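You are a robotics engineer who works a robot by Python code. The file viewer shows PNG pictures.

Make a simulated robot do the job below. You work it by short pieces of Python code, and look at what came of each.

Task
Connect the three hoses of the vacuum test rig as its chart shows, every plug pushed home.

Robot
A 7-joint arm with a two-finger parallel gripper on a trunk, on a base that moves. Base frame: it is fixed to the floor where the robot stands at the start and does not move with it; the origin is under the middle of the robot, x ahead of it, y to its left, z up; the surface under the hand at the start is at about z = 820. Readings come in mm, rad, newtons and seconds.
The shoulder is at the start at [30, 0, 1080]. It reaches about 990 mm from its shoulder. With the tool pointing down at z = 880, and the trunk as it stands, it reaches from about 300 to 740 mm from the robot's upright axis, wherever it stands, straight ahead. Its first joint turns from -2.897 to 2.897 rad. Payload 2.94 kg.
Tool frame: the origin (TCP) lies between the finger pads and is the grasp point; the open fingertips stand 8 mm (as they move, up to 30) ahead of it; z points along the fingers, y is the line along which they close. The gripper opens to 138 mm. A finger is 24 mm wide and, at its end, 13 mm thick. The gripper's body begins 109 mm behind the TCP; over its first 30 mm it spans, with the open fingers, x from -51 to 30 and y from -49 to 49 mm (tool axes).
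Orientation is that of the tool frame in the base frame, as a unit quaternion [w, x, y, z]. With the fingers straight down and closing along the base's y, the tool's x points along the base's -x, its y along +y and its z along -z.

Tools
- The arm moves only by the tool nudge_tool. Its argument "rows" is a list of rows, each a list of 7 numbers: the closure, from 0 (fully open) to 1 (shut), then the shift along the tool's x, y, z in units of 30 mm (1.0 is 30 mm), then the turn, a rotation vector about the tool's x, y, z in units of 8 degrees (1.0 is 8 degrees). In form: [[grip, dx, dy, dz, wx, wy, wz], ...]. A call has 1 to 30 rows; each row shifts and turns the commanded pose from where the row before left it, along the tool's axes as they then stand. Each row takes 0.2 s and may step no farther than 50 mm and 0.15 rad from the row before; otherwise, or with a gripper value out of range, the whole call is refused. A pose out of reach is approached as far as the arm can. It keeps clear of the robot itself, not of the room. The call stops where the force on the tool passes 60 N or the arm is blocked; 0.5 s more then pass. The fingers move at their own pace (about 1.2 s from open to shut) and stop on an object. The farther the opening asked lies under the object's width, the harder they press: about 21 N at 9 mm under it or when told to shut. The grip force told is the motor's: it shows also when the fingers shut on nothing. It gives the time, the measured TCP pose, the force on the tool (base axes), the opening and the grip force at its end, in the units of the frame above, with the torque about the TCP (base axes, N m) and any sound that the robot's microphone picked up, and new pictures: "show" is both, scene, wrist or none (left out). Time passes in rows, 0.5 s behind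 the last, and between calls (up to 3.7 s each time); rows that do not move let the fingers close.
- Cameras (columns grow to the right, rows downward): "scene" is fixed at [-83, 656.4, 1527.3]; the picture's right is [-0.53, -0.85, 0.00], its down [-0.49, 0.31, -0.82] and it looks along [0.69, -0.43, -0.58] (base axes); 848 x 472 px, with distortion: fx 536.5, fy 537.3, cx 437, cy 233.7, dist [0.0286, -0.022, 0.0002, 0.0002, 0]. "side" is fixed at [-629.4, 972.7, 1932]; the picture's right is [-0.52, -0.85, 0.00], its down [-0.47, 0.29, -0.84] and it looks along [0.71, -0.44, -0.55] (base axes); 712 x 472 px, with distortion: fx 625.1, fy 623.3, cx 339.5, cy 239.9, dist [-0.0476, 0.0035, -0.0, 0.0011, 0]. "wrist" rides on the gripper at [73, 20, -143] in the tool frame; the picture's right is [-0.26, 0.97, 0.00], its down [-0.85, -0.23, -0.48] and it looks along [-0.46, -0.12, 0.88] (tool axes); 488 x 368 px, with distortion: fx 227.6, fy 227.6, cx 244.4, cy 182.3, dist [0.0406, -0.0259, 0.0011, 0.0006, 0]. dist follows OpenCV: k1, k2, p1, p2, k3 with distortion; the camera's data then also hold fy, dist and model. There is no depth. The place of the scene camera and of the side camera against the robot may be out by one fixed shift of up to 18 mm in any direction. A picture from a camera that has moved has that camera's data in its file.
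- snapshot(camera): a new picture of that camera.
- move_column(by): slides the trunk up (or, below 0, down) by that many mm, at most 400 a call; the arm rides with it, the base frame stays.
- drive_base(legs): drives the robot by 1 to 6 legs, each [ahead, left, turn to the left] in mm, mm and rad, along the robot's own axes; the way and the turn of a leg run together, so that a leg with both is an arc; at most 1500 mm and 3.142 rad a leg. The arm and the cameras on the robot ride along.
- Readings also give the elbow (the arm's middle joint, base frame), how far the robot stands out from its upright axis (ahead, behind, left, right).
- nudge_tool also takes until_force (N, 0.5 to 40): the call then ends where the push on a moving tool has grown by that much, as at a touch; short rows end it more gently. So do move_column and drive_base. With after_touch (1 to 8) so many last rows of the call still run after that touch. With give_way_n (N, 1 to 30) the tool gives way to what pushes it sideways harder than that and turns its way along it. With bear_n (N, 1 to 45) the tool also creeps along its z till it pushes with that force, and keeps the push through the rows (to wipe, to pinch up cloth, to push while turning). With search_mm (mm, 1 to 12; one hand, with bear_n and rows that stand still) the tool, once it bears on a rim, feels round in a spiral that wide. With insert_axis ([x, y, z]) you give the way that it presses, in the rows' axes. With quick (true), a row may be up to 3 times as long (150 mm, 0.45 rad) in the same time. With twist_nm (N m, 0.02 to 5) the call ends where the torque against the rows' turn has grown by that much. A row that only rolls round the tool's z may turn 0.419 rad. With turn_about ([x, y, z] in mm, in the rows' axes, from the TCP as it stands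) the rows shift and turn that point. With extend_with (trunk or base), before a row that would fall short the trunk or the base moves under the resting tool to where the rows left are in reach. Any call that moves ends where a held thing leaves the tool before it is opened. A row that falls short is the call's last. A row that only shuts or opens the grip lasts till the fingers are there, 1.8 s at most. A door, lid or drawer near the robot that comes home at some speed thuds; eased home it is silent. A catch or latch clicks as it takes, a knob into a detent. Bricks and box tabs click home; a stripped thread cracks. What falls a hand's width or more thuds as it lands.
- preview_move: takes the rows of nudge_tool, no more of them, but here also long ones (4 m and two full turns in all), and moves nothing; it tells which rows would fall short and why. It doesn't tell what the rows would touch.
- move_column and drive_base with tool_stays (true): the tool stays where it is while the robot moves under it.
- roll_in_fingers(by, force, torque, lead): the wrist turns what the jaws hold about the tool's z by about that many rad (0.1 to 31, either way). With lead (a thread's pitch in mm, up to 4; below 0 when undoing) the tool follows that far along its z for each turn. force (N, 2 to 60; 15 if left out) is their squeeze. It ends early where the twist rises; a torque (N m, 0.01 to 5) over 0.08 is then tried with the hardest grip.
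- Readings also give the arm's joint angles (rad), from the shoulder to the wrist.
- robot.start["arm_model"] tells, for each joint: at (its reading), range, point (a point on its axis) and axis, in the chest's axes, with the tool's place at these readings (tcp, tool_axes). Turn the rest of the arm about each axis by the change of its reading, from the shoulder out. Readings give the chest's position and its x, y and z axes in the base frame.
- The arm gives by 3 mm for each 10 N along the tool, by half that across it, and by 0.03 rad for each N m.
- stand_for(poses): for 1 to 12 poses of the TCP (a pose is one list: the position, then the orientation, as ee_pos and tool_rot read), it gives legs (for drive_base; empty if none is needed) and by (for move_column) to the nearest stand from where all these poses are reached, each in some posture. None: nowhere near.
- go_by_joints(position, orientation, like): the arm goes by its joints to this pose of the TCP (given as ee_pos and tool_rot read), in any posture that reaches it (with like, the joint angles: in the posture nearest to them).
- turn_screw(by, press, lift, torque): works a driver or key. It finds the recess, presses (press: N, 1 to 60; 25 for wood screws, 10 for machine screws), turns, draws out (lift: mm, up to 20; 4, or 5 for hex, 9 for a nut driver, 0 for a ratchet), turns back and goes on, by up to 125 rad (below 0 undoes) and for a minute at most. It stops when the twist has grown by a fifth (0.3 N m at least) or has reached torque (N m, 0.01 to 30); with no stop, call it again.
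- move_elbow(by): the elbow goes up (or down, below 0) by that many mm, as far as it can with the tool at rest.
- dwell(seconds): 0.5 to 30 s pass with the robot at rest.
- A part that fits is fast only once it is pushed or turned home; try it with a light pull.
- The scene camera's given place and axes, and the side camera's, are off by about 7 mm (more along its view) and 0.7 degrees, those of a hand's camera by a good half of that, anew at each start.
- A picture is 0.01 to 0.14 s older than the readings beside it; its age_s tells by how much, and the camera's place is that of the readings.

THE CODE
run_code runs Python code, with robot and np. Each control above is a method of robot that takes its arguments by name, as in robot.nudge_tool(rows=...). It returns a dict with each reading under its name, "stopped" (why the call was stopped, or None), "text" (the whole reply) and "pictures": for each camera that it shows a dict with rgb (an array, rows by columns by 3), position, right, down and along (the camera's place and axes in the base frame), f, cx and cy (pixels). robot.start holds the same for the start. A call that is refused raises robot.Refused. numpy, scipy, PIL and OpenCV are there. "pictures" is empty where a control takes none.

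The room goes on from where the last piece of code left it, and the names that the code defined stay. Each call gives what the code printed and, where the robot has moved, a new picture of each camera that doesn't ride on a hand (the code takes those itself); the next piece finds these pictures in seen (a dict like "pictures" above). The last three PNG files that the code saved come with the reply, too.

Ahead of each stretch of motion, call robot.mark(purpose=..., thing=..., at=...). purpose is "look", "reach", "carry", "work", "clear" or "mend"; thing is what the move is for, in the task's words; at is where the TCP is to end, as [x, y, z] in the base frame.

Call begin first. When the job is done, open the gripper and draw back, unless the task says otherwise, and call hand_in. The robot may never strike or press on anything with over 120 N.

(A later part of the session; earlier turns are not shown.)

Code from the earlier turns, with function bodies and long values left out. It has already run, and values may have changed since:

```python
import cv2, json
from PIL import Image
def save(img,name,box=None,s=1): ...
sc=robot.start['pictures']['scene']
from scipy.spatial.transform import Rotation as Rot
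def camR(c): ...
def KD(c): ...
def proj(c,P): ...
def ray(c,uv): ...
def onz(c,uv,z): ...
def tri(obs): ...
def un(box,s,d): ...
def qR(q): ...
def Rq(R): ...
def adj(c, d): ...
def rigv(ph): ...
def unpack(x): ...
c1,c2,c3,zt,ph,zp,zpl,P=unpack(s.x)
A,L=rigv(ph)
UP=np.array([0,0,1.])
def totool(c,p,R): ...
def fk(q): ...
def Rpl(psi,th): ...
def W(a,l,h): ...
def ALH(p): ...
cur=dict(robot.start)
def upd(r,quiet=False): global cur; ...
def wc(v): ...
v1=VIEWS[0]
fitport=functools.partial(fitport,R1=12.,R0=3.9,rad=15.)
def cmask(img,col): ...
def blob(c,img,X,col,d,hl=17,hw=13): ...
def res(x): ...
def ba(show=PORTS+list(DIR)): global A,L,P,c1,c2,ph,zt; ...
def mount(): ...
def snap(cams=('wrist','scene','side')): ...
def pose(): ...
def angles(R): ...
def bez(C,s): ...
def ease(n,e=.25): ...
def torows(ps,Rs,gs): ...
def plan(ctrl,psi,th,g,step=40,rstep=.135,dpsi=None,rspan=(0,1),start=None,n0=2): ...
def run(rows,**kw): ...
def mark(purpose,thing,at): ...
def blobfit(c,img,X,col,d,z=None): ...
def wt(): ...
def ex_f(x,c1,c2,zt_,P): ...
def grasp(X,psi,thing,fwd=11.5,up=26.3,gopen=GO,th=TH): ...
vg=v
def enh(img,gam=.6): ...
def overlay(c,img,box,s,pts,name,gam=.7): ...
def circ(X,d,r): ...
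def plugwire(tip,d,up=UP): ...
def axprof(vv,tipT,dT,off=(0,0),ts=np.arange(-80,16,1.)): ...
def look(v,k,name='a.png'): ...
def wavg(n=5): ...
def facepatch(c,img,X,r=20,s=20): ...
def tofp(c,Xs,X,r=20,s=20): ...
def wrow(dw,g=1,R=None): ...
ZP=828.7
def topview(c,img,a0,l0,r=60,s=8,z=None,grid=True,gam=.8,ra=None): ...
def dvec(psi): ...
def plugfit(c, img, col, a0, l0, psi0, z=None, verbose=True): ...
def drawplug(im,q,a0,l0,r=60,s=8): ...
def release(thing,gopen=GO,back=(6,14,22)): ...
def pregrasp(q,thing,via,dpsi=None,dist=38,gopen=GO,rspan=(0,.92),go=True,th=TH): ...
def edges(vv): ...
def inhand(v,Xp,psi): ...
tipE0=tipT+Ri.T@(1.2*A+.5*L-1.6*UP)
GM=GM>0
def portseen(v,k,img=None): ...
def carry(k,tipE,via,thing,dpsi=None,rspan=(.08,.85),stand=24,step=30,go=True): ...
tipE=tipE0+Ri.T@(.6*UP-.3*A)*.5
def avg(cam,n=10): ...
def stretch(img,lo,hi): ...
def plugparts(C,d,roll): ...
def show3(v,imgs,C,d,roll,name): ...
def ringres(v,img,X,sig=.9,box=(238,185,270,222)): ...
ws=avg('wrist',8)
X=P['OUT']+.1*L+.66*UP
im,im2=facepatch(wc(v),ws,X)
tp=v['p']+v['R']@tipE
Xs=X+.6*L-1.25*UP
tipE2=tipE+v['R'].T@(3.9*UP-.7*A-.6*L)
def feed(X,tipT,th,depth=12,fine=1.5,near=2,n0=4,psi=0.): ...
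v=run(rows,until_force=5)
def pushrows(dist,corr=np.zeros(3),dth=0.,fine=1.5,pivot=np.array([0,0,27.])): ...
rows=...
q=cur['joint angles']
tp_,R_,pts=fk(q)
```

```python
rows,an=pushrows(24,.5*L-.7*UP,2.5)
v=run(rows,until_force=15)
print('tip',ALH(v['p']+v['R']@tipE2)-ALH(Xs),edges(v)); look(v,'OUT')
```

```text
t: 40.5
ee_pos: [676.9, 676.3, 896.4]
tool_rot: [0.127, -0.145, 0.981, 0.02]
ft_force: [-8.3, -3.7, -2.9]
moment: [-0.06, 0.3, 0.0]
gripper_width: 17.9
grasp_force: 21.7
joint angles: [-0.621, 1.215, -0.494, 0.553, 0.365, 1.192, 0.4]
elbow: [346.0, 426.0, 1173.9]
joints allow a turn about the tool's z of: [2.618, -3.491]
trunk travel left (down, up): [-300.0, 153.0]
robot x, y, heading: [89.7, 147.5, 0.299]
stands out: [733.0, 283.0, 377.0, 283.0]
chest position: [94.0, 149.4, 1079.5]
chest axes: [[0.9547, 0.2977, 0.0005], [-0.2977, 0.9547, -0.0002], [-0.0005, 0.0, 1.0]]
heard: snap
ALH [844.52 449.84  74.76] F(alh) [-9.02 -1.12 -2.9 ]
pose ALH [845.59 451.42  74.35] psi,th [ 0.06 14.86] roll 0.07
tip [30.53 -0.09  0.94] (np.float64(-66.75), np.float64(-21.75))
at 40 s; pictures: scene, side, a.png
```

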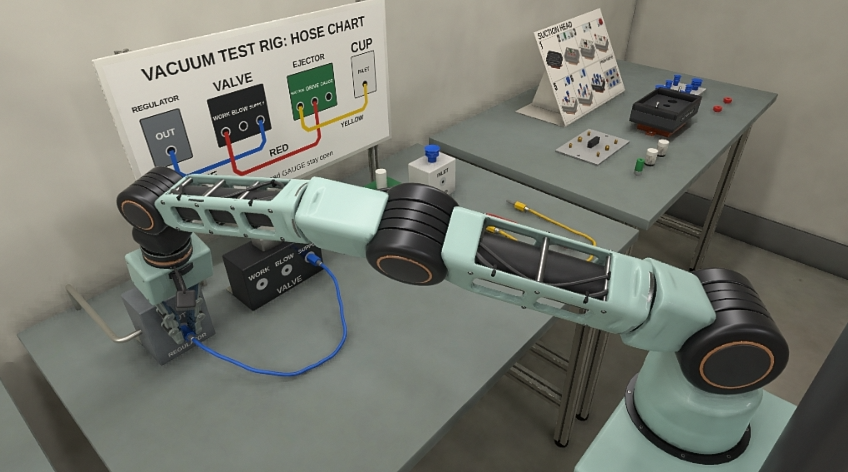

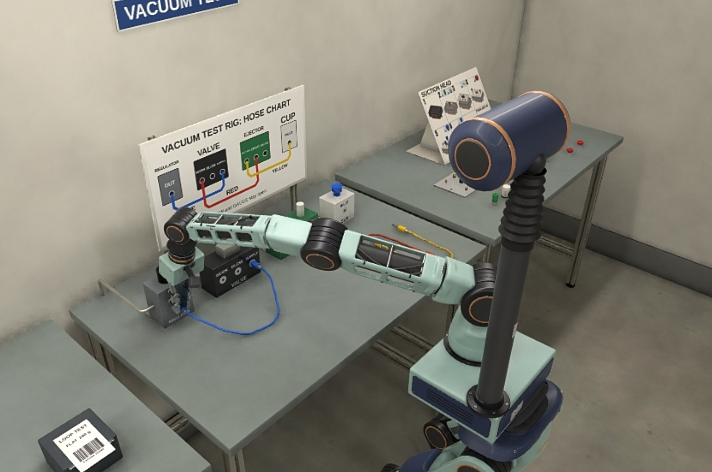

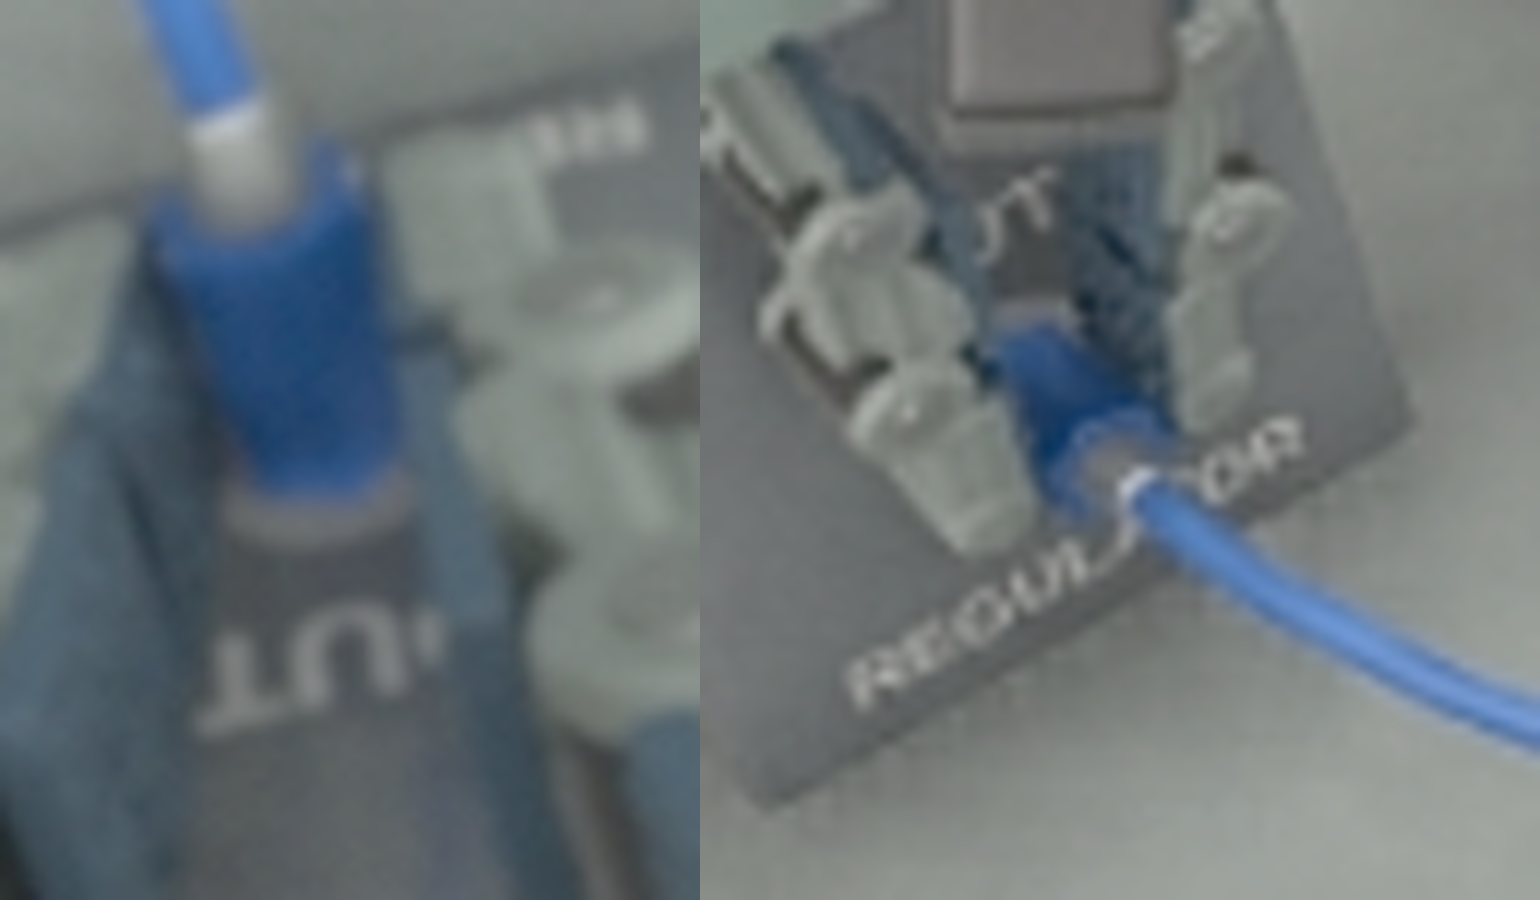

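```python
def tug(d=7.5):
    p0_=pose()[0]; v=run([wrow(-d/3*A)]*3+[wrow(0*A)]*2); print('moved',ALH(v['p'])-ALH(p0_),'mean force along a',np.dot(cur['mean force'],A) if 'mean force' in cur else None); return v
v=tug(7.5); print(edges(v)); look(v,'OUT')
```

```text
t: 41.5
ee_pos: [676.3, 676.9, 896.6]
tool_rot: [0.134, -0.145, 0.98, 0.021]
ft_force: [2.3, 2.7, -3.9]
mean force: [2.71, 1.22, -3.13]
moment: [0.0, 0.05, 0.05]
gripper_width: 17.9
grasp_force: 21.1
joint angles: [-0.642, 1.183, -0.496, 0.627, 0.361, 1.14, 0.393]
elbow: [340.8, 428.0, 1186.8]
joints allow a turn about the tool's z of: [2.618, -3.665]
trunk travel left (down, up): [-300.0, 153.0]
robot x, y, heading: [89.8, 147.5, 0.299]
stands out: [733.0, 283.0, 378.0, 283.0]
chest position: [94.6, 149.8, 1079.4]
chest axes: [[0.9547, 0.2975, -0.0007], [-0.2975, 0.9547, -0.0002], [0.0006, 0.0004, 1.0]]
ALH [844.12 450.59  74.96] F(alh) [ 2.99  1.91 -3.9 ]
pose ALH [844.14 450.17  73.77] psi,th [-0.09 15.75] roll 0.12
moved [-1.45 -1.25 -0.58] mean force along a 2.9478343102870497
(np.float64(-66.75), np.float64(-21.75))
at 42 s; pictures: scene, side, a.png
```

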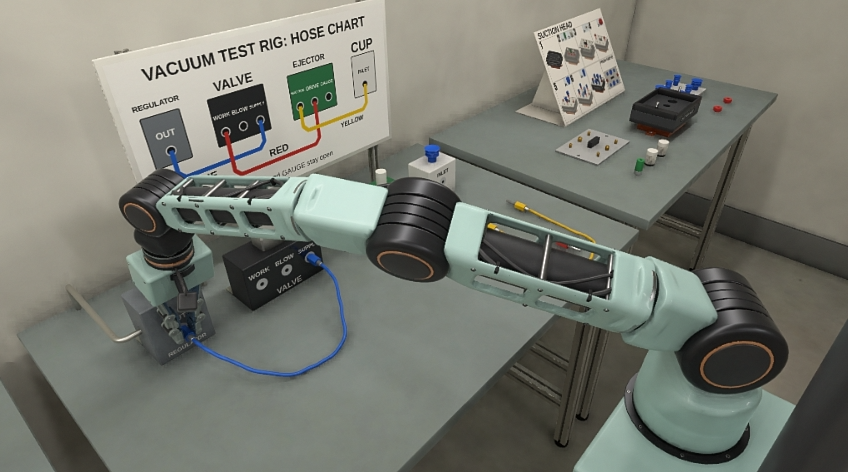

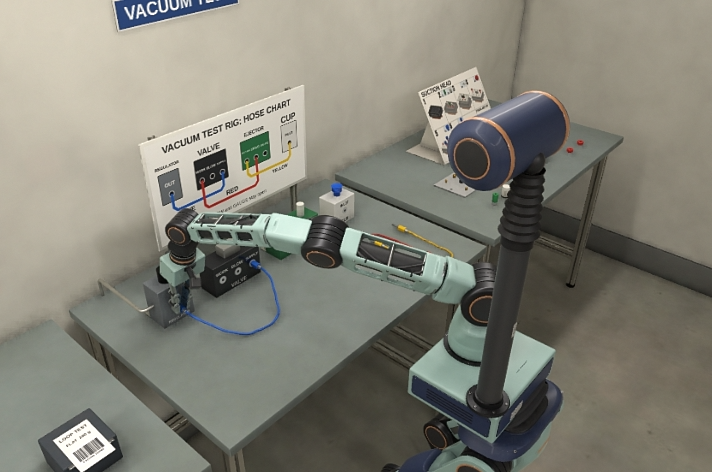

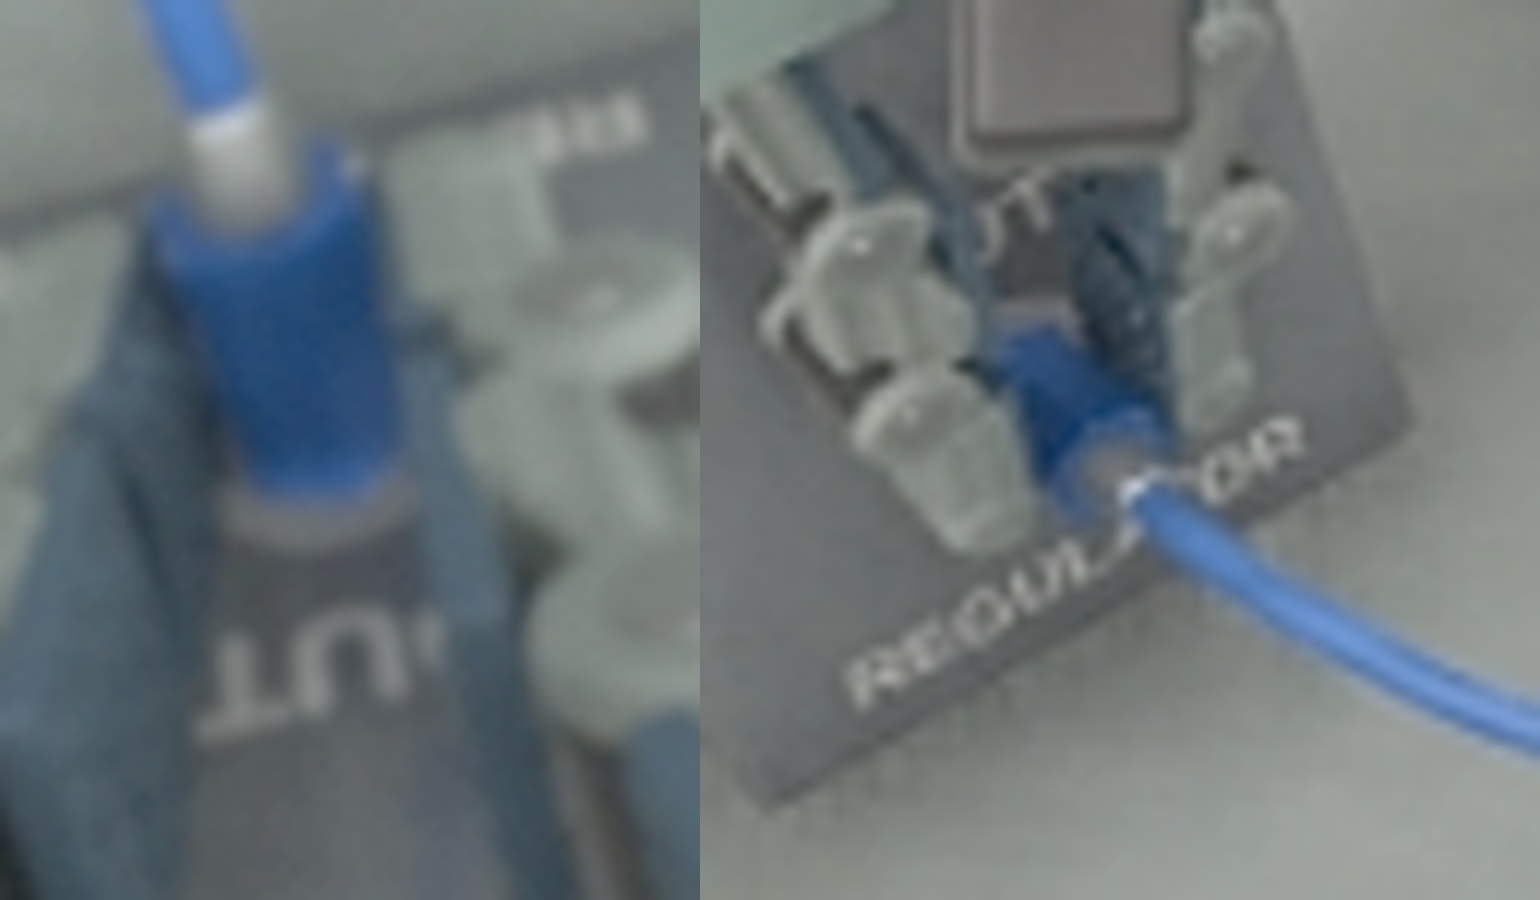

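```python
v=release('blue hose plug in regulator OUT'); vr2=v
save(enh(v['wrist']['rgb']),'a.png',(190,100,310,220),7)
def plan(ctrl,psi,th,g,step=40,rstep=.146,dpsi=None,rspan=(0,1),start=None,n0=2,e=.25):
    p,R=start or pose(); ps0,th0=angles(R); E=Rot.from_matrix(Rpl(ps0,th0).T@R).as_rotvec()
    dp=(psi-ps0+np.pi)%(2*np.pi)-np.pi
    if dpsi is not None and abs(dp)>1e-3 and np.sign(dp)!=np.sign(dpsi): dp+=np.sign(dpsi)*2*np.pi
    ss=np.linspace(0,1,400); B=bez([p]+[np.array(c,float) for c in ctrl],ss); arc=np.r_[0,np.cumsum(np.linalg.norm(np.diff(B,axis=0),axis=1))]; arc=arc/max(arc[-1],1e-9)
    rp=ease(200,.12)
    for n in range(n0,61):
        u=ease(n,e); ps=np.stack([np.interp(u,arc,B[:,i]) for i in range(3)],1)
        w_=np.interp(np.clip((np.linspace(0,1,n+1)-rspan[0])/(rspan[1]-rspan[0]),0,1),np.linspace(0,1,201),rp)
        Rs=[Rpl(ps0+dp*k,th0+(th-th0)*k)@Rot.from_rotvec(E*(1-k)).as_matrix() for k in w_]
        rows=torows(ps,Rs,[g]*n); a=np.array(rows)
        if np.linalg.norm(a[:,1:4],axis=1).max()*30<=step and np.radians(8*np.linalg.norm(a[:,4:],axis=1).max())<=rstep: break
    plan.ps,plan.Rs=ps,Rs
    return rows
def showplan():
    for p_,R_ in zip(plan.ps,plan.Rs): print(ALH(p_).round(),np.degrees(angles(R_)).round())
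TG=np.radians(16)
q=ALH(P['r2']); qr2=plugfit(c1,sc['rgb'],'r',q[0],q[1],np.pi)
p,R=pose()
rows=pregrasp(qr2,'red hose plug',[W(740,400,220),W(650,0,220)],dpsi=-1,rspan=(0,.95),go=False,th=TG); showplan()
```

```text
t: 43.6
ee_pos: [658.5, 672.4, 935.7]
tool_rot: [0.134, -0.145, 0.98, 0.021]
ft_force: [0.5, -0.6, -0.4]
moment: [0.01, -0.02, 0.0]
gripper_width: 41.1
grasp_force: 0.1
joint angles: [-0.684, 1.075, -0.503, 0.735, 0.342, 1.148, 0.387]
elbow: [318.1, 424.7, 1225.5]
joints allow a turn about the tool's z of: [2.793, -3.665]
trunk travel left (down, up): [-300.0, 153.0]
robot x, y, heading: [89.7, 147.5, 0.299]
stands out: [715.0, 283.0, 379.0, 283.0]
chest position: [94.2, 149.6, 1079.4]
chest axes: [[0.9547, 0.2976, -0.0002], [-0.2976, 0.9547, 0.0], [0.0002, 0.0001, 1.0]]
ALH [825.78 451.47 114.06] F(alh) [ 0.3  -0.72 -0.4 ]
pose ALH [826.51 451.53 115.25] psi,th [ 0.03 15.73] roll 0.24
r a,l,psi [ 539.27 -243.12  183.02] err 3.8
26 every row is in reach
[827. 452. 115.] [ 0. 16.]
[822. 449. 120.] [-2. 16.]
[815. 442. 129.] [-7. 16.]
[805. 431. 139.] [-14.  16.]
[793. 414. 150.] [-22.  16.]
[780. 391. 160.] [-30.  16.]
[766. 362. 170.] [-38.  16.]
[751. 327. 177.] [-46.  16.]
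[737. 291. 183.] [-54.  16.]
[724. 255. 186.] [-62.  16.]
[711. 218. 188.] [-70.  16.]
[699. 180. 189.] [-78.  16.]
[687. 143. 188.] [-86.  16.]
[676. 106. 186.] [-94.  16.]
[665.  68. 182.] [-102.   16.]
[653.  31. 178.] [-110.   16.]
[642.  -6. 172.] [-118.   16.]
[632. -43. 165.] [-126.   16.]
[621. -79. 157.] [-134.   16.]
[ 610. -116.  147.] [-142.   16.]
[ 599. -151.  135.] [-150.   16.]
[ 589. -180.  123.] [-158.   16.]
[ 580. -205.  110.] [-166.   16.]
[ 573. -223.   98.] [-172.   16.]
[ 567. -235.   86.] [-176.   16.]
[ 563. -241.   76.] [-177.   16.]
[ 561. -242.   69.] [-177.   16.]
at 44 s; pictures: scene, side, a.png
```

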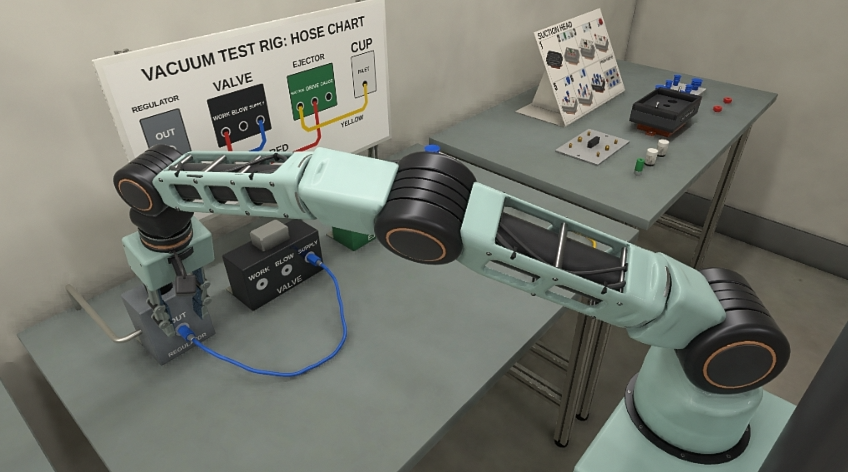

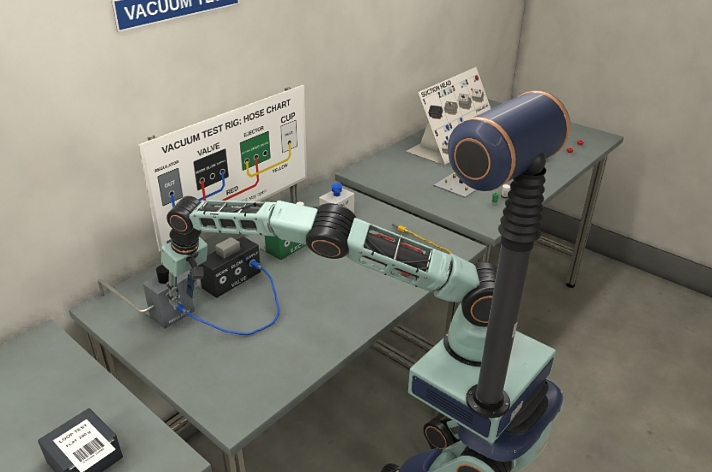

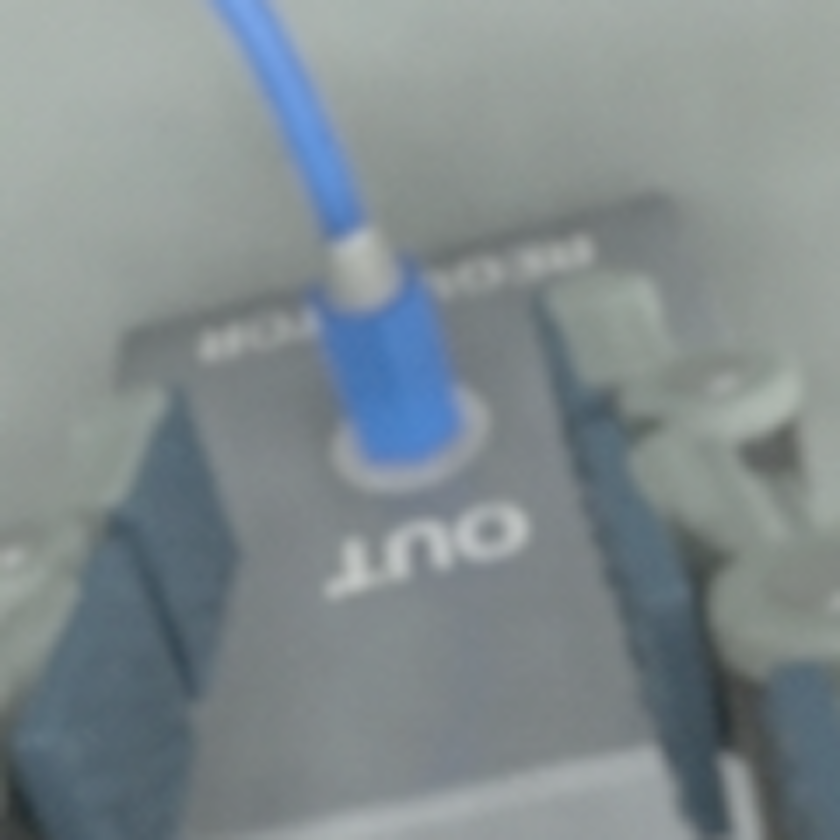

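```python
qr2=[537.5,-242,180.3]
v=pregrasp(qr2,'red hose plug',[W(740,400,220),W(650,0,220)],dpsi=-1,rspan=(0,.95),th=TG)
save(v['wrist']['rgb'],'a.png',None,2)
qw=plugfit(wc(v),v['wrist']['rgb'],'r',qr2[0],qr2[1],np.radians(qr2[2]))
Image.fromarray(drawplug(topview(wc(v),v['wrist']['rgb'],qw[0],qw[1],s=6),qw,qw[0],qw[1],s=6)).save('c.png')
```

```text
26 every row is in reach
t: 49.3
ee_pos: [605.2, -69.1, 892.6]
tool_rot: [0.021, 0.979, 0.147, -0.137]
ft_force: [-0.3, 0.4, 0.5]
moment: [-0.02, -0.02, -0.04]
gripper_width: 41.1
grasp_force: 0.2
joint angles: [0.07, 1.08, -1.101, 1.354, 0.698, 1.384, 1.997]
elbow: [445.7, 200.7, 1240.6]
joints allow a turn about the tool's z of: [1.222, -5.934]
trunk travel left (down, up): [-300.0, 153.0]
robot x, y, heading: [89.7, 147.5, 0.299]
stands out: [560.0, 283.0, 283.0, 410.0]
chest position: [93.5, 148.4, 1081.0]
chest axes: [[0.9547, 0.2976, 0.0], [-0.2976, 0.9547, 0.0001], [0.0, -0.0001, 1.0]]
ALH [ 558.84 -242.36   70.96] F(alh) [-0.17  0.47  0.5 ]
pose ALH [ 559.56 -243.16   72.81] psi,th [-179.67   15.99] roll 0.07
r a,l,psi [ 532.81 -241.71  179.74] err 103.6
at 49 s; pictures: scene, side, a.png, c.png
```

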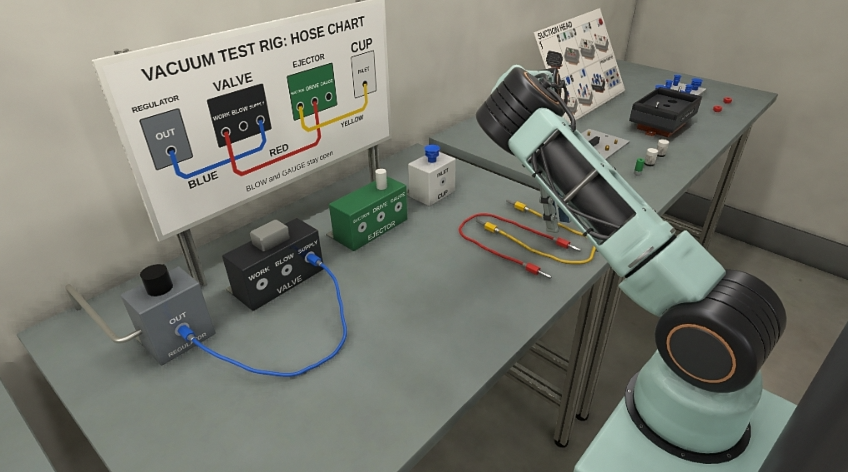

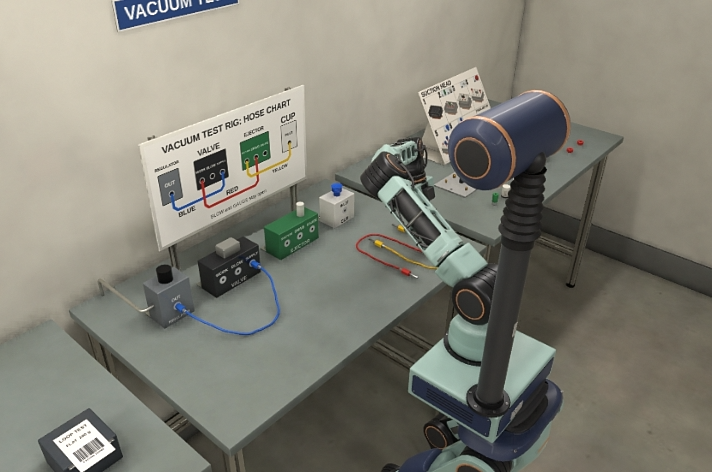

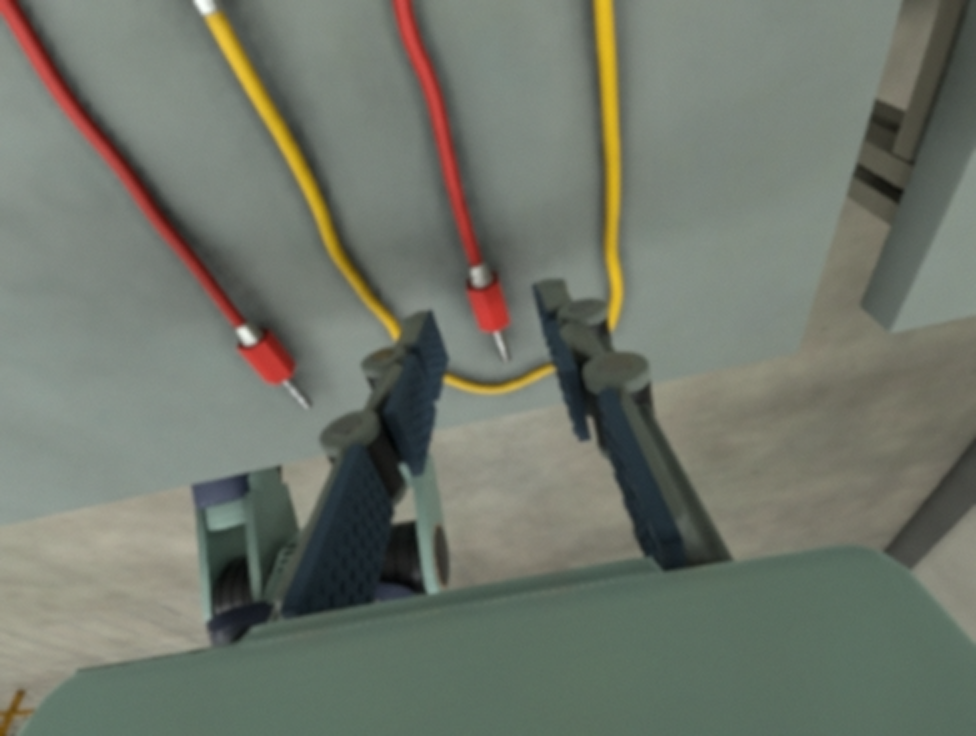

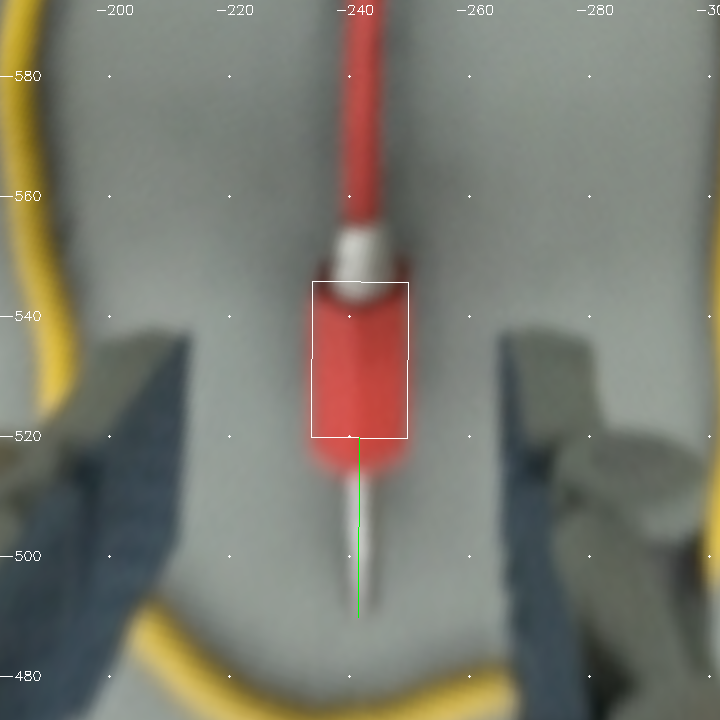

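```python
v6=v
for z in(827,829,831,833):
    print(z,'wrist now',plugfit(wc(v),v['wrist']['rgb'],'r',533,-241.7,np.pi,z=z,verbose=False),'scene',plugfit(c1,sc['rgb'],'r',537,-242,np.pi,z=z,verbose=False),'w1',plugfit(wc(v1),v1['wrist']['rgb'],'r',537,-242,np.pi,z=z,verbose=False),'r1 now',plugfit(wc(v),v['wrist']['rgb'],'r',533,-121.7,np.pi,z=z,verbose=False),'r1 w1',plugfit(wc(v1),v1['wrist']['rgb'],'r',537,-122,np.pi,z=z,verbose=False))
```

```text
827 wrist now [ 531.44 -241.59  179.78] scene [ 540.2  -245.33  182.86] w1 [ 537.67 -242.81  181.24] r1 now [ 531.11 -120.13  179.33] r1 w1 [ 537.55 -122.76  181.25]
829 wrist now [ 532.51 -241.77  179.81] scene [ 538.91 -242.56  182.62] w1 [ 537.76 -241.52  181.25] r1 now [ 532.26 -121.64  179.15] r1 w1 [ 537.69 -121.87  181.31]
831 wrist now [ 533.55 -242.01  179.79] scene [ 537.78 -240.06  183.1 ] w1 [ 537.81 -240.16  181.25] r1 now [ 533.47 -123.17  179.15] r1 w1 [ 537.79 -121.    181.11]
833 wrist now [ 535.01 -242.21  179.77] scene [ 536.72 -237.53  183.32] w1 [ 537.85 -238.82  181.19] r1 now [ 535.   -124.69  179.07] r1 w1 [ 537.86 -120.06  181.16]
at 49 s; pictures: none, as the robot has not moved
```

```python
Xp=532.8*A-241.7*L+ZP*UP
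v=grasp(Xp,np.radians(179.9),'red hose plug',fwd=11.3,up=23.9,th=TG); vg3=v
print(edges(v)); save(np.hstack([enh(vv['wrist']['rgb'],.7)[130:220,215:285] for vv in(vg,v)]),'a.png',None,9)
```

```text
target [ 544.1  -241.72   30.96] 6
t: 51.2
ee_pos: [591.3, -72.6, 852.0]
tool_rot: [0.019, 0.98, 0.142, -0.136]
ft_force: [0.4, -0.1, 4.5]
mean force: [0.15, 0.24, 4.21]
moment: [0.01, 0.0, 0.0]
gripper_width: 18.1
grasp_force: 20.2
joint angles: [0.063, 1.119, -1.079, 1.438, 0.745, 1.293, 1.963]
elbow: [451.1, 205.0, 1225.1]
joints allow a turn about the tool's z of: [1.222, -5.934]
trunk travel left (down, up): [-300.0, 153.0]
robot x, y, heading: [89.7, 147.5, 0.299]
stands out: [544.0, 283.0, 283.0, 409.0]
chest position: [94.8, 150.8, 1080.8]
chest axes: [[0.9547, 0.2976, 0.0002], [-0.2976, 0.9547, -0.0002], [-0.0003, 0.0001, 1.0]]
ALH [ 544.52 -241.66   30.36] F(alh) [ 0.35 -0.21  4.5 ]
pose ALH [ 545.79 -241.55   29.59] psi,th [179.7   15.79] roll -0.01
(np.float64(-63.25), np.float64(-16.25))
at 51 s; pictures: scene, side, a.png
```

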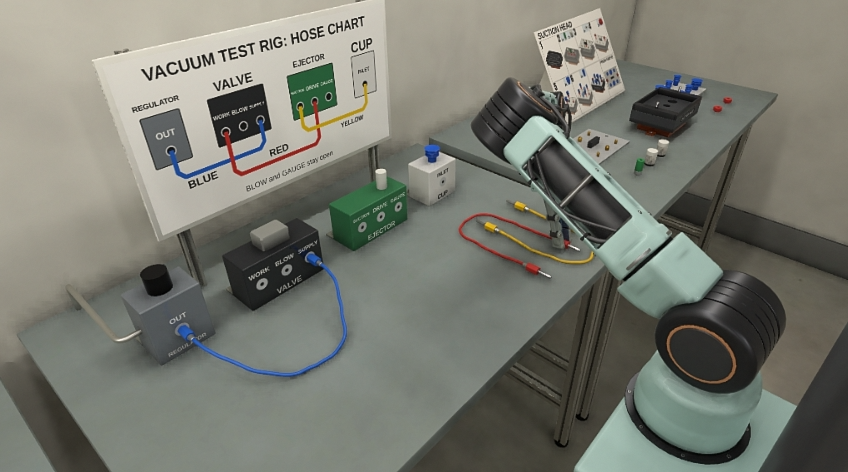

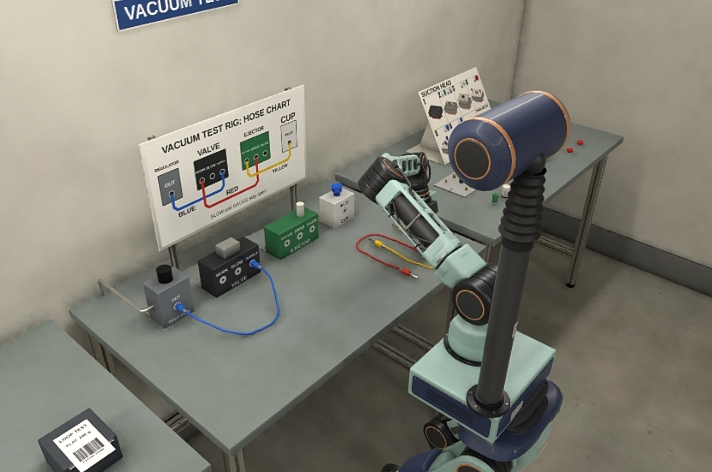

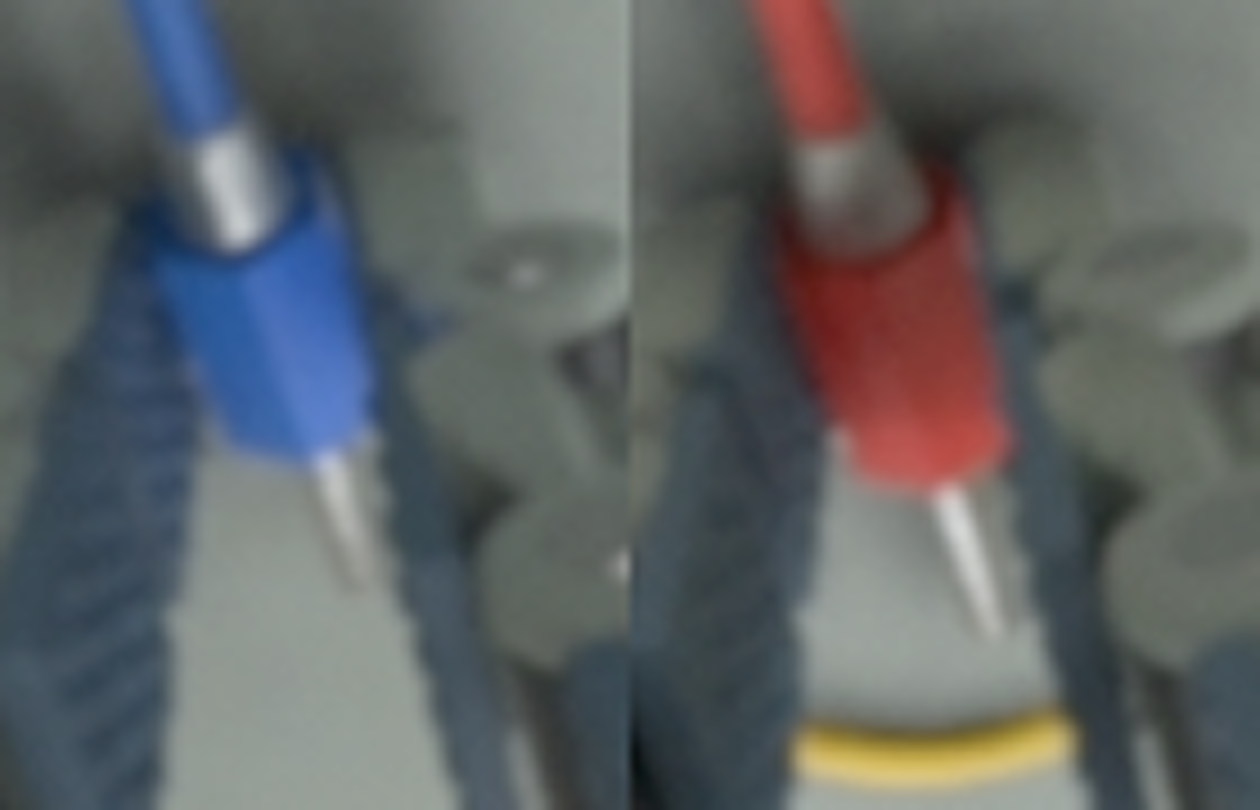

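```python
def tipfrompix(v,uv,below):
    X=onz(wc(v),uv,v['p'][2]-below+1.6)[0]; ps_,th_=angles(v['R']); d=dvec(ps_)
    t=(X+1.2*d-1.6*UP-v['p'])@v['R']; return t
tipE=tipfrompix(v,(255.1,200.9),23.9); print(tipE,tipfrompix(vg,(254.6,195.3),26.2),tipE0); tipE[1]=.25
THc=angles(v['R'])[1]; print(Rpl(0,THc)@tipE@np.array([A,L,UP]).T)
rows=plan([W(556,-242,120),W(640,-225,200),W(675,-120,205),W(690,-30,185)],np.radians(-70),THc,1,step=30,dpsi=1,rspan=(.12,1),e=.2); print(len(rows)); showplan()
pv=robot.preview_move(rows=rows)['text']; print(pv)
if 'every row' in pv:
    mark('carry','red hose plug to valve WORK',P['WORK']-24*A-Rpl(0,THc)@tipE); v=run(rows); print(edges(v)); save(v['wrist']['rgb'],'a.png',None,2)
```

```text
[-46.32  -0.65  37.94] [-42.7   -0.56  43.38] [-42.48   0.25  43.3 ]
[ 54.9    0.25 -23.9 ]
17
[ 546. -242.   30.] [180.  16.]
[ 547. -242.   36.] [180.  16.]
[ 549. -241.   49.] [180.  16.]
[ 555. -240.   67.] [-177.   16.]
[ 564. -237.   90.] [-171.   16.]
[ 576. -232.  112.] [-162.   16.]
[ 590. -224.  132.] [-154.   16.]
[ 605. -213.  150.] [-146.   16.]
[ 619. -198.  165.] [-138.   16.]
[ 634. -181.  176.] [-129.   16.]
[ 647. -161.  185.] [-121.   16.]
[ 658. -139.  191.] [-113.   16.]
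[ 668. -116.  193.] [-105.   16.]
[676. -91. 193.] [-96.  16.]
[682. -67. 191.] [-88.  16.]
[687. -49. 189.] [-80.  16.]
[689. -36. 186.] [-73.  16.]
[690. -30. 185.] [-70.  16.]
every row is in reach
t: 55.0
ee_pos: [666.1, 172.6, 1004.1]
tool_rot: [0.125, 0.441, 0.886, -0.064]
ft_force: [0.1, 0.4, -1.1]
moment: [-0.01, -0.07, -0.01]
gripper_width: 18.1
grasp_force: 20.8
joint angles: [-0.508, 0.581, -0.93, 1.628, 0.276, 0.981, 0.796]
elbow: [292.1, 296.4, 1367.7]
joints allow a turn about the tool's z of: [2.793, -4.189]
trunk travel left (down, up): [-300.0, 153.0]
robot x, y, heading: [89.7, 147.5, 0.299]
stands out: [597.0, 283.0, 283.0, 283.0]
chest position: [94.5, 150.8, 1079.4]
chest axes: [[0.9547, 0.2976, 0.0], [-0.2976, 0.9547, -0.0001], [0.0, 0.0001, 1.0]]
ALH [687.49 -28.88 182.46] F(alh) [ 0.21  0.35 -1.1 ]
pose ALH [688.33 -27.96 182.15] psi,th [-69.84  16.09] roll -0.24
(np.float64(-62.75), np.float64(-17.0))
at 55 s; pictures: scene, side, a.png
```

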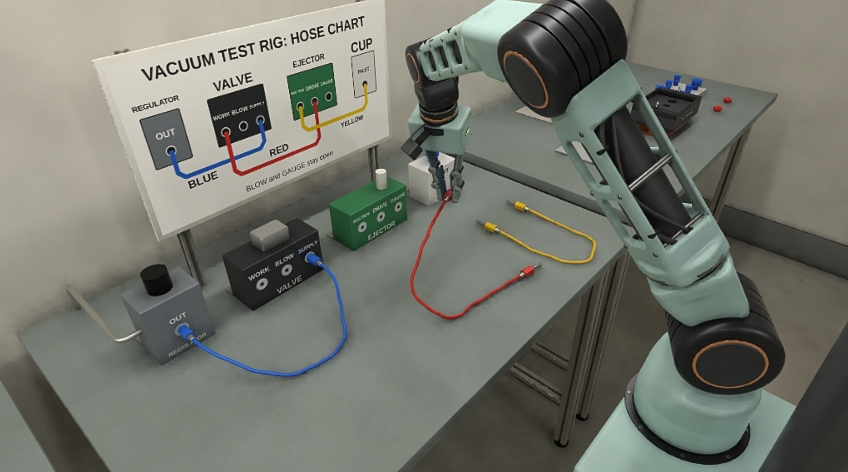

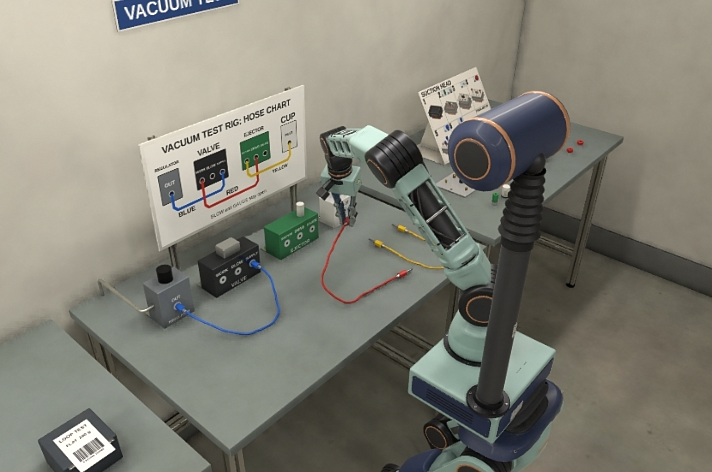

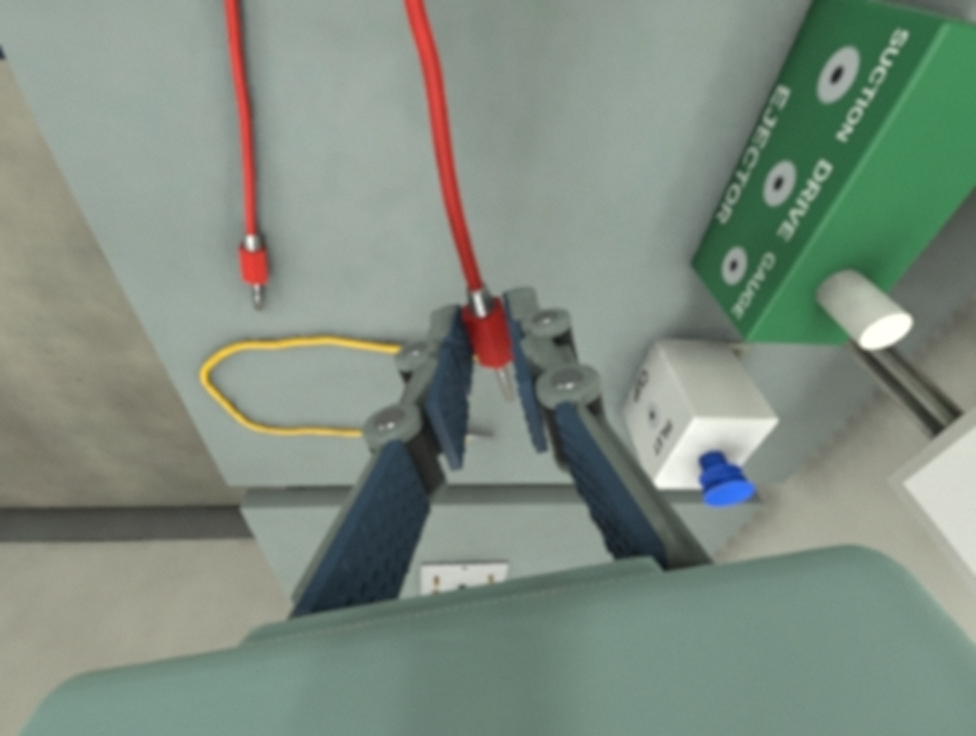

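```python
def carry(k,tipE,th,via,thing,dpsi=None,rspan=(.05,.8),stand=14,step=30,go=True):
    Ri=Rpl(0,th); T=P[k]-stand*A-Ri@tipE
    rows=plan(via+[T-45*A+8*UP,T-20*A,T],0,th,1,step=step,rspan=rspan,dpsi=dpsi)
    pv=robot.preview_move(rows=rows[:30])['text']; print(len(rows),pv)
    if go and 'every row' in pv and len(rows)<=30:
        mark('carry',thing,T); return run(rows)
    return rows
def prelook(v,k,tipE,nb=()):
    ws=avg('wrist',6); offs=[fitport(wc(v),ws,P[j],rad=14)[1][:2] for j in nb]; print('neighbours',offs)
    GMk=GM.copy(); GMk[:205]=False
    uv,p_,e=fitport(wc(v),ws,P[k],rad=14.5,mask=GMk); print('own',p_,e)
    o=np.mean(offs,0) if len(nb) else p_[:2]; X=P[k]+o[0]*L+o[1]*UP
    im,im2=facepatch(wc(v),ws,X,r=22,s=15); tp=v['p']+v['R']@tipE
    cv2.polylines(im2,[tofp(wc(v),circ(tp,A,3),X,r=22,s=15).astype(np.int32)],False,(255,0,0),1)
    Image.fromarray(np.hstack([im,im2])).save('a.png'); print('tip-port',ALH(tp)-ALH(X),'edges',edges(v)); return X,ws
v=carry('WORK',tipE,THc,[W(700,120,185),W(725,290,175)],'red hose plug to valve WORK',rspan=(0,.75))
X,ws=prelook(v,'WORK',tipE,('BLOW','OUT')[:1])
save(np.hstack([enh(vv,.7)[130:220,215:285] for vv in(vg3['wrist']['rgb'],ws)]),'b.png',None,9)
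```

```text
17 every row is in reach
t: 58.9
ee_pos: [678.1, 513.1, 894.7]
tool_rot: [0.135, -0.145, 0.98, 0.023]
ft_force: [0.0, -0.1, 0.3]
moment: [0.0, -0.02, -0.02]
gripper_width: 18.1
grasp_force: 20.4
joint angles: [-0.555, 0.805, -0.415, 1.372, 0.319, 0.763, 0.103]
elbow: [318.6, 362.9, 1307.6]
joints allow a turn about the tool's z of: [3.316, -3.84]
trunk travel left (down, up): [-300.0, 153.0]
robot x, y, heading: [89.7, 147.5, 0.299]
stands out: [685.0, 283.0, 283.0, 283.0]
chest position: [94.6, 150.8, 1079.7]
chest axes: [[0.9547, 0.2976, 0.0], [-0.2976, 0.9547, 0.0], [0.0, 0.0, 1.0]]
ALH [798.14 293.37  73.06] F(alh) [-0.03 -0.1   0.3 ]
pose ALH [798.54 294.05  73.07] psi,th [-0.11 15.79] roll 0.38
neighbours [array([7.87, 6.57])]
own [0.46 0.64 0.97] 0.1741444782508007
tip-port [-13.58  -8.97  -4.17] edges (np.float64(-63.0), np.float64(-15.25))
at 59 s; pictures: scene, side, a.png, b.png
```

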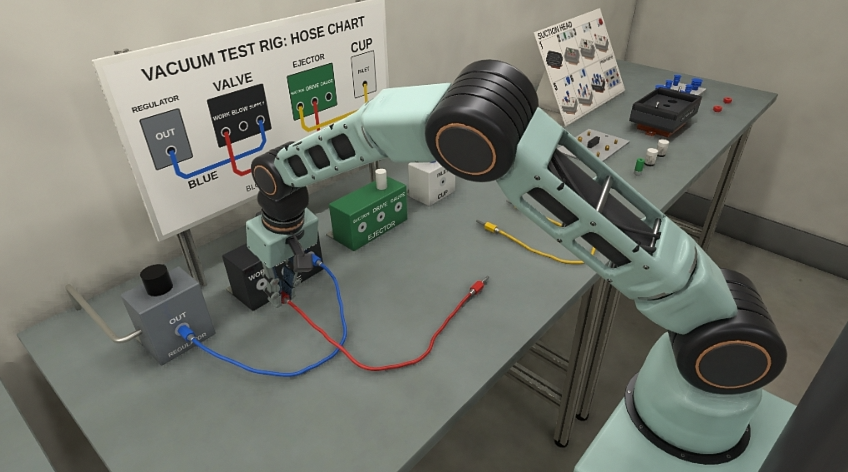

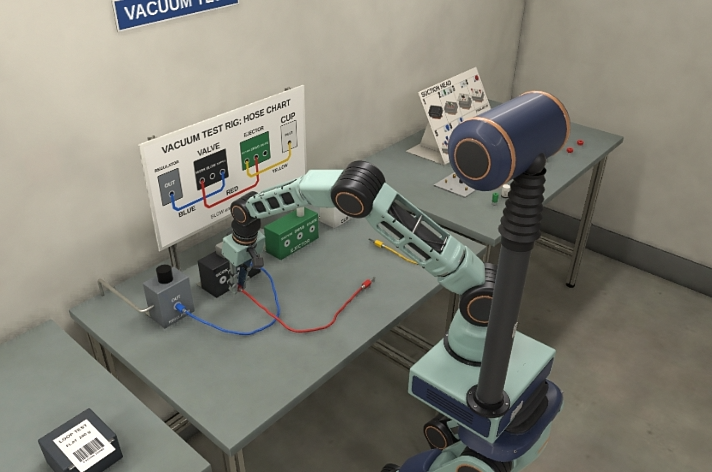

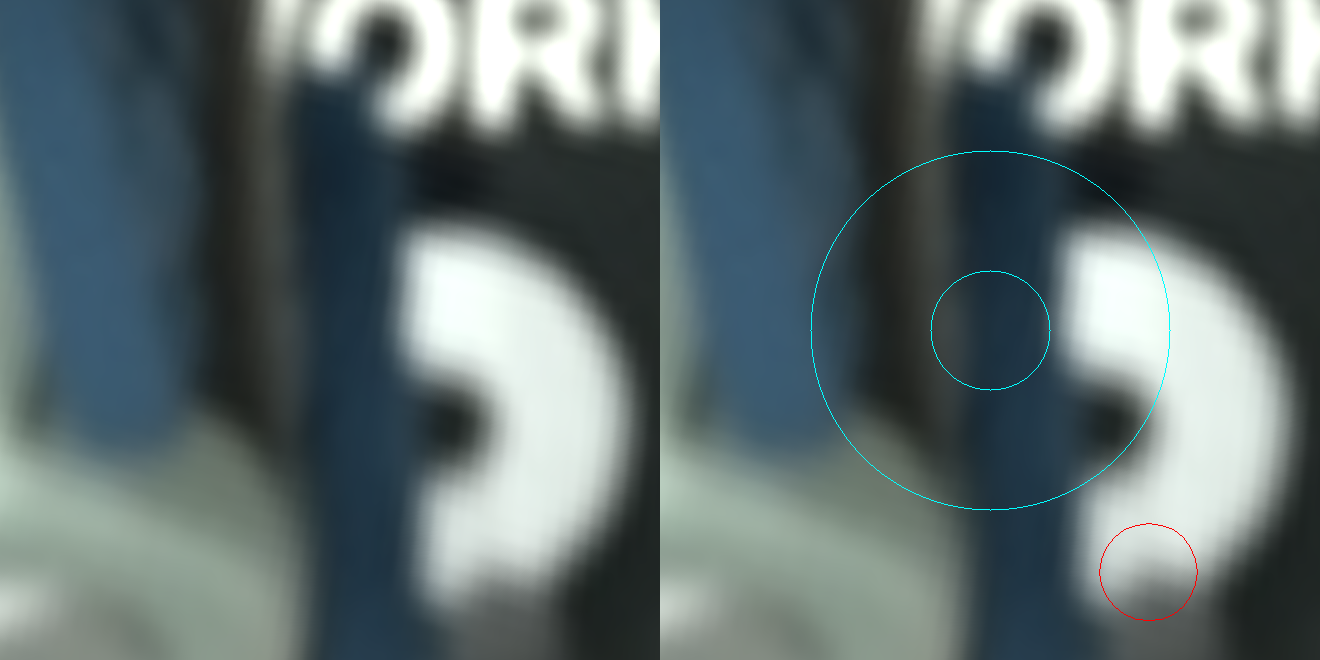

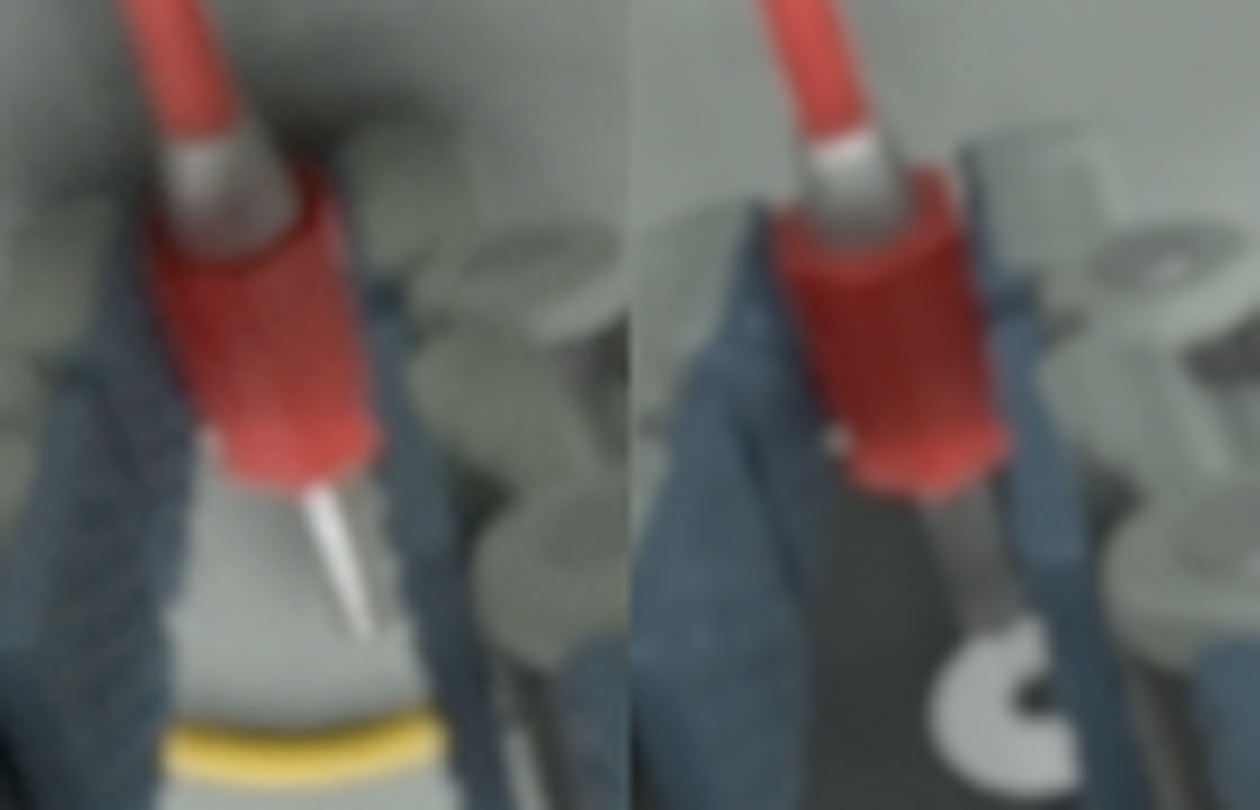

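```python
Xs=P['WORK']+.46*L+.64*UP; tipE2=tipE+v['R'].T@(-.4*UP)
mark('work','red hose plug into valve WORK',Xs+30*A-Rpl(0,THc)@tipE2)
v=run(feed(Xs,tipE2,THc,depth=11),until_force=6)
print('tip',ALH(v['p']+v['R']@tipE2)-ALH(Xs),edges(v)); look(v,'WORK')
```

```text
t: 62.0
ee_pos: [700.1, 521.8, 891.5]
tool_rot: [0.133, -0.145, 0.98, 0.018]
ft_force: [-0.8, -0.1, -2.9]
moment: [-0.03, 0.11, -0.02]
gripper_width: 18.1
grasp_force: 21.2
joint angles: [-0.527, 0.876, -0.414, 1.239, 0.316, 0.826, 0.117]
elbow: [333.1, 367.2, 1287.0]
joints allow a turn about the tool's z of: [3.316, -3.665]
trunk travel left (down, up): [-300.0, 153.0]
robot x, y, heading: [89.8, 147.5, 0.299]
stands out: [710.0, 283.0, 283.0, 283.0]
chest position: [94.7, 150.9, 1079.7]
chest axes: [[0.9547, 0.2975, -0.0003], [-0.2975, 0.9547, -0.0001], [0.0002, 0.0001, 1.0]]
ALH [821.72 295.28  69.86] F(alh) [-0.79  0.14 -2.9 ]
pose ALH [822.45 295.82  70.32] psi,th [-0.12 15.52] roll -0.14
tip [10.22 -0.01 -1.66] (np.float64(-62.75), np.float64(-15.0))
at 62 s; pictures: scene, side, a.png
```

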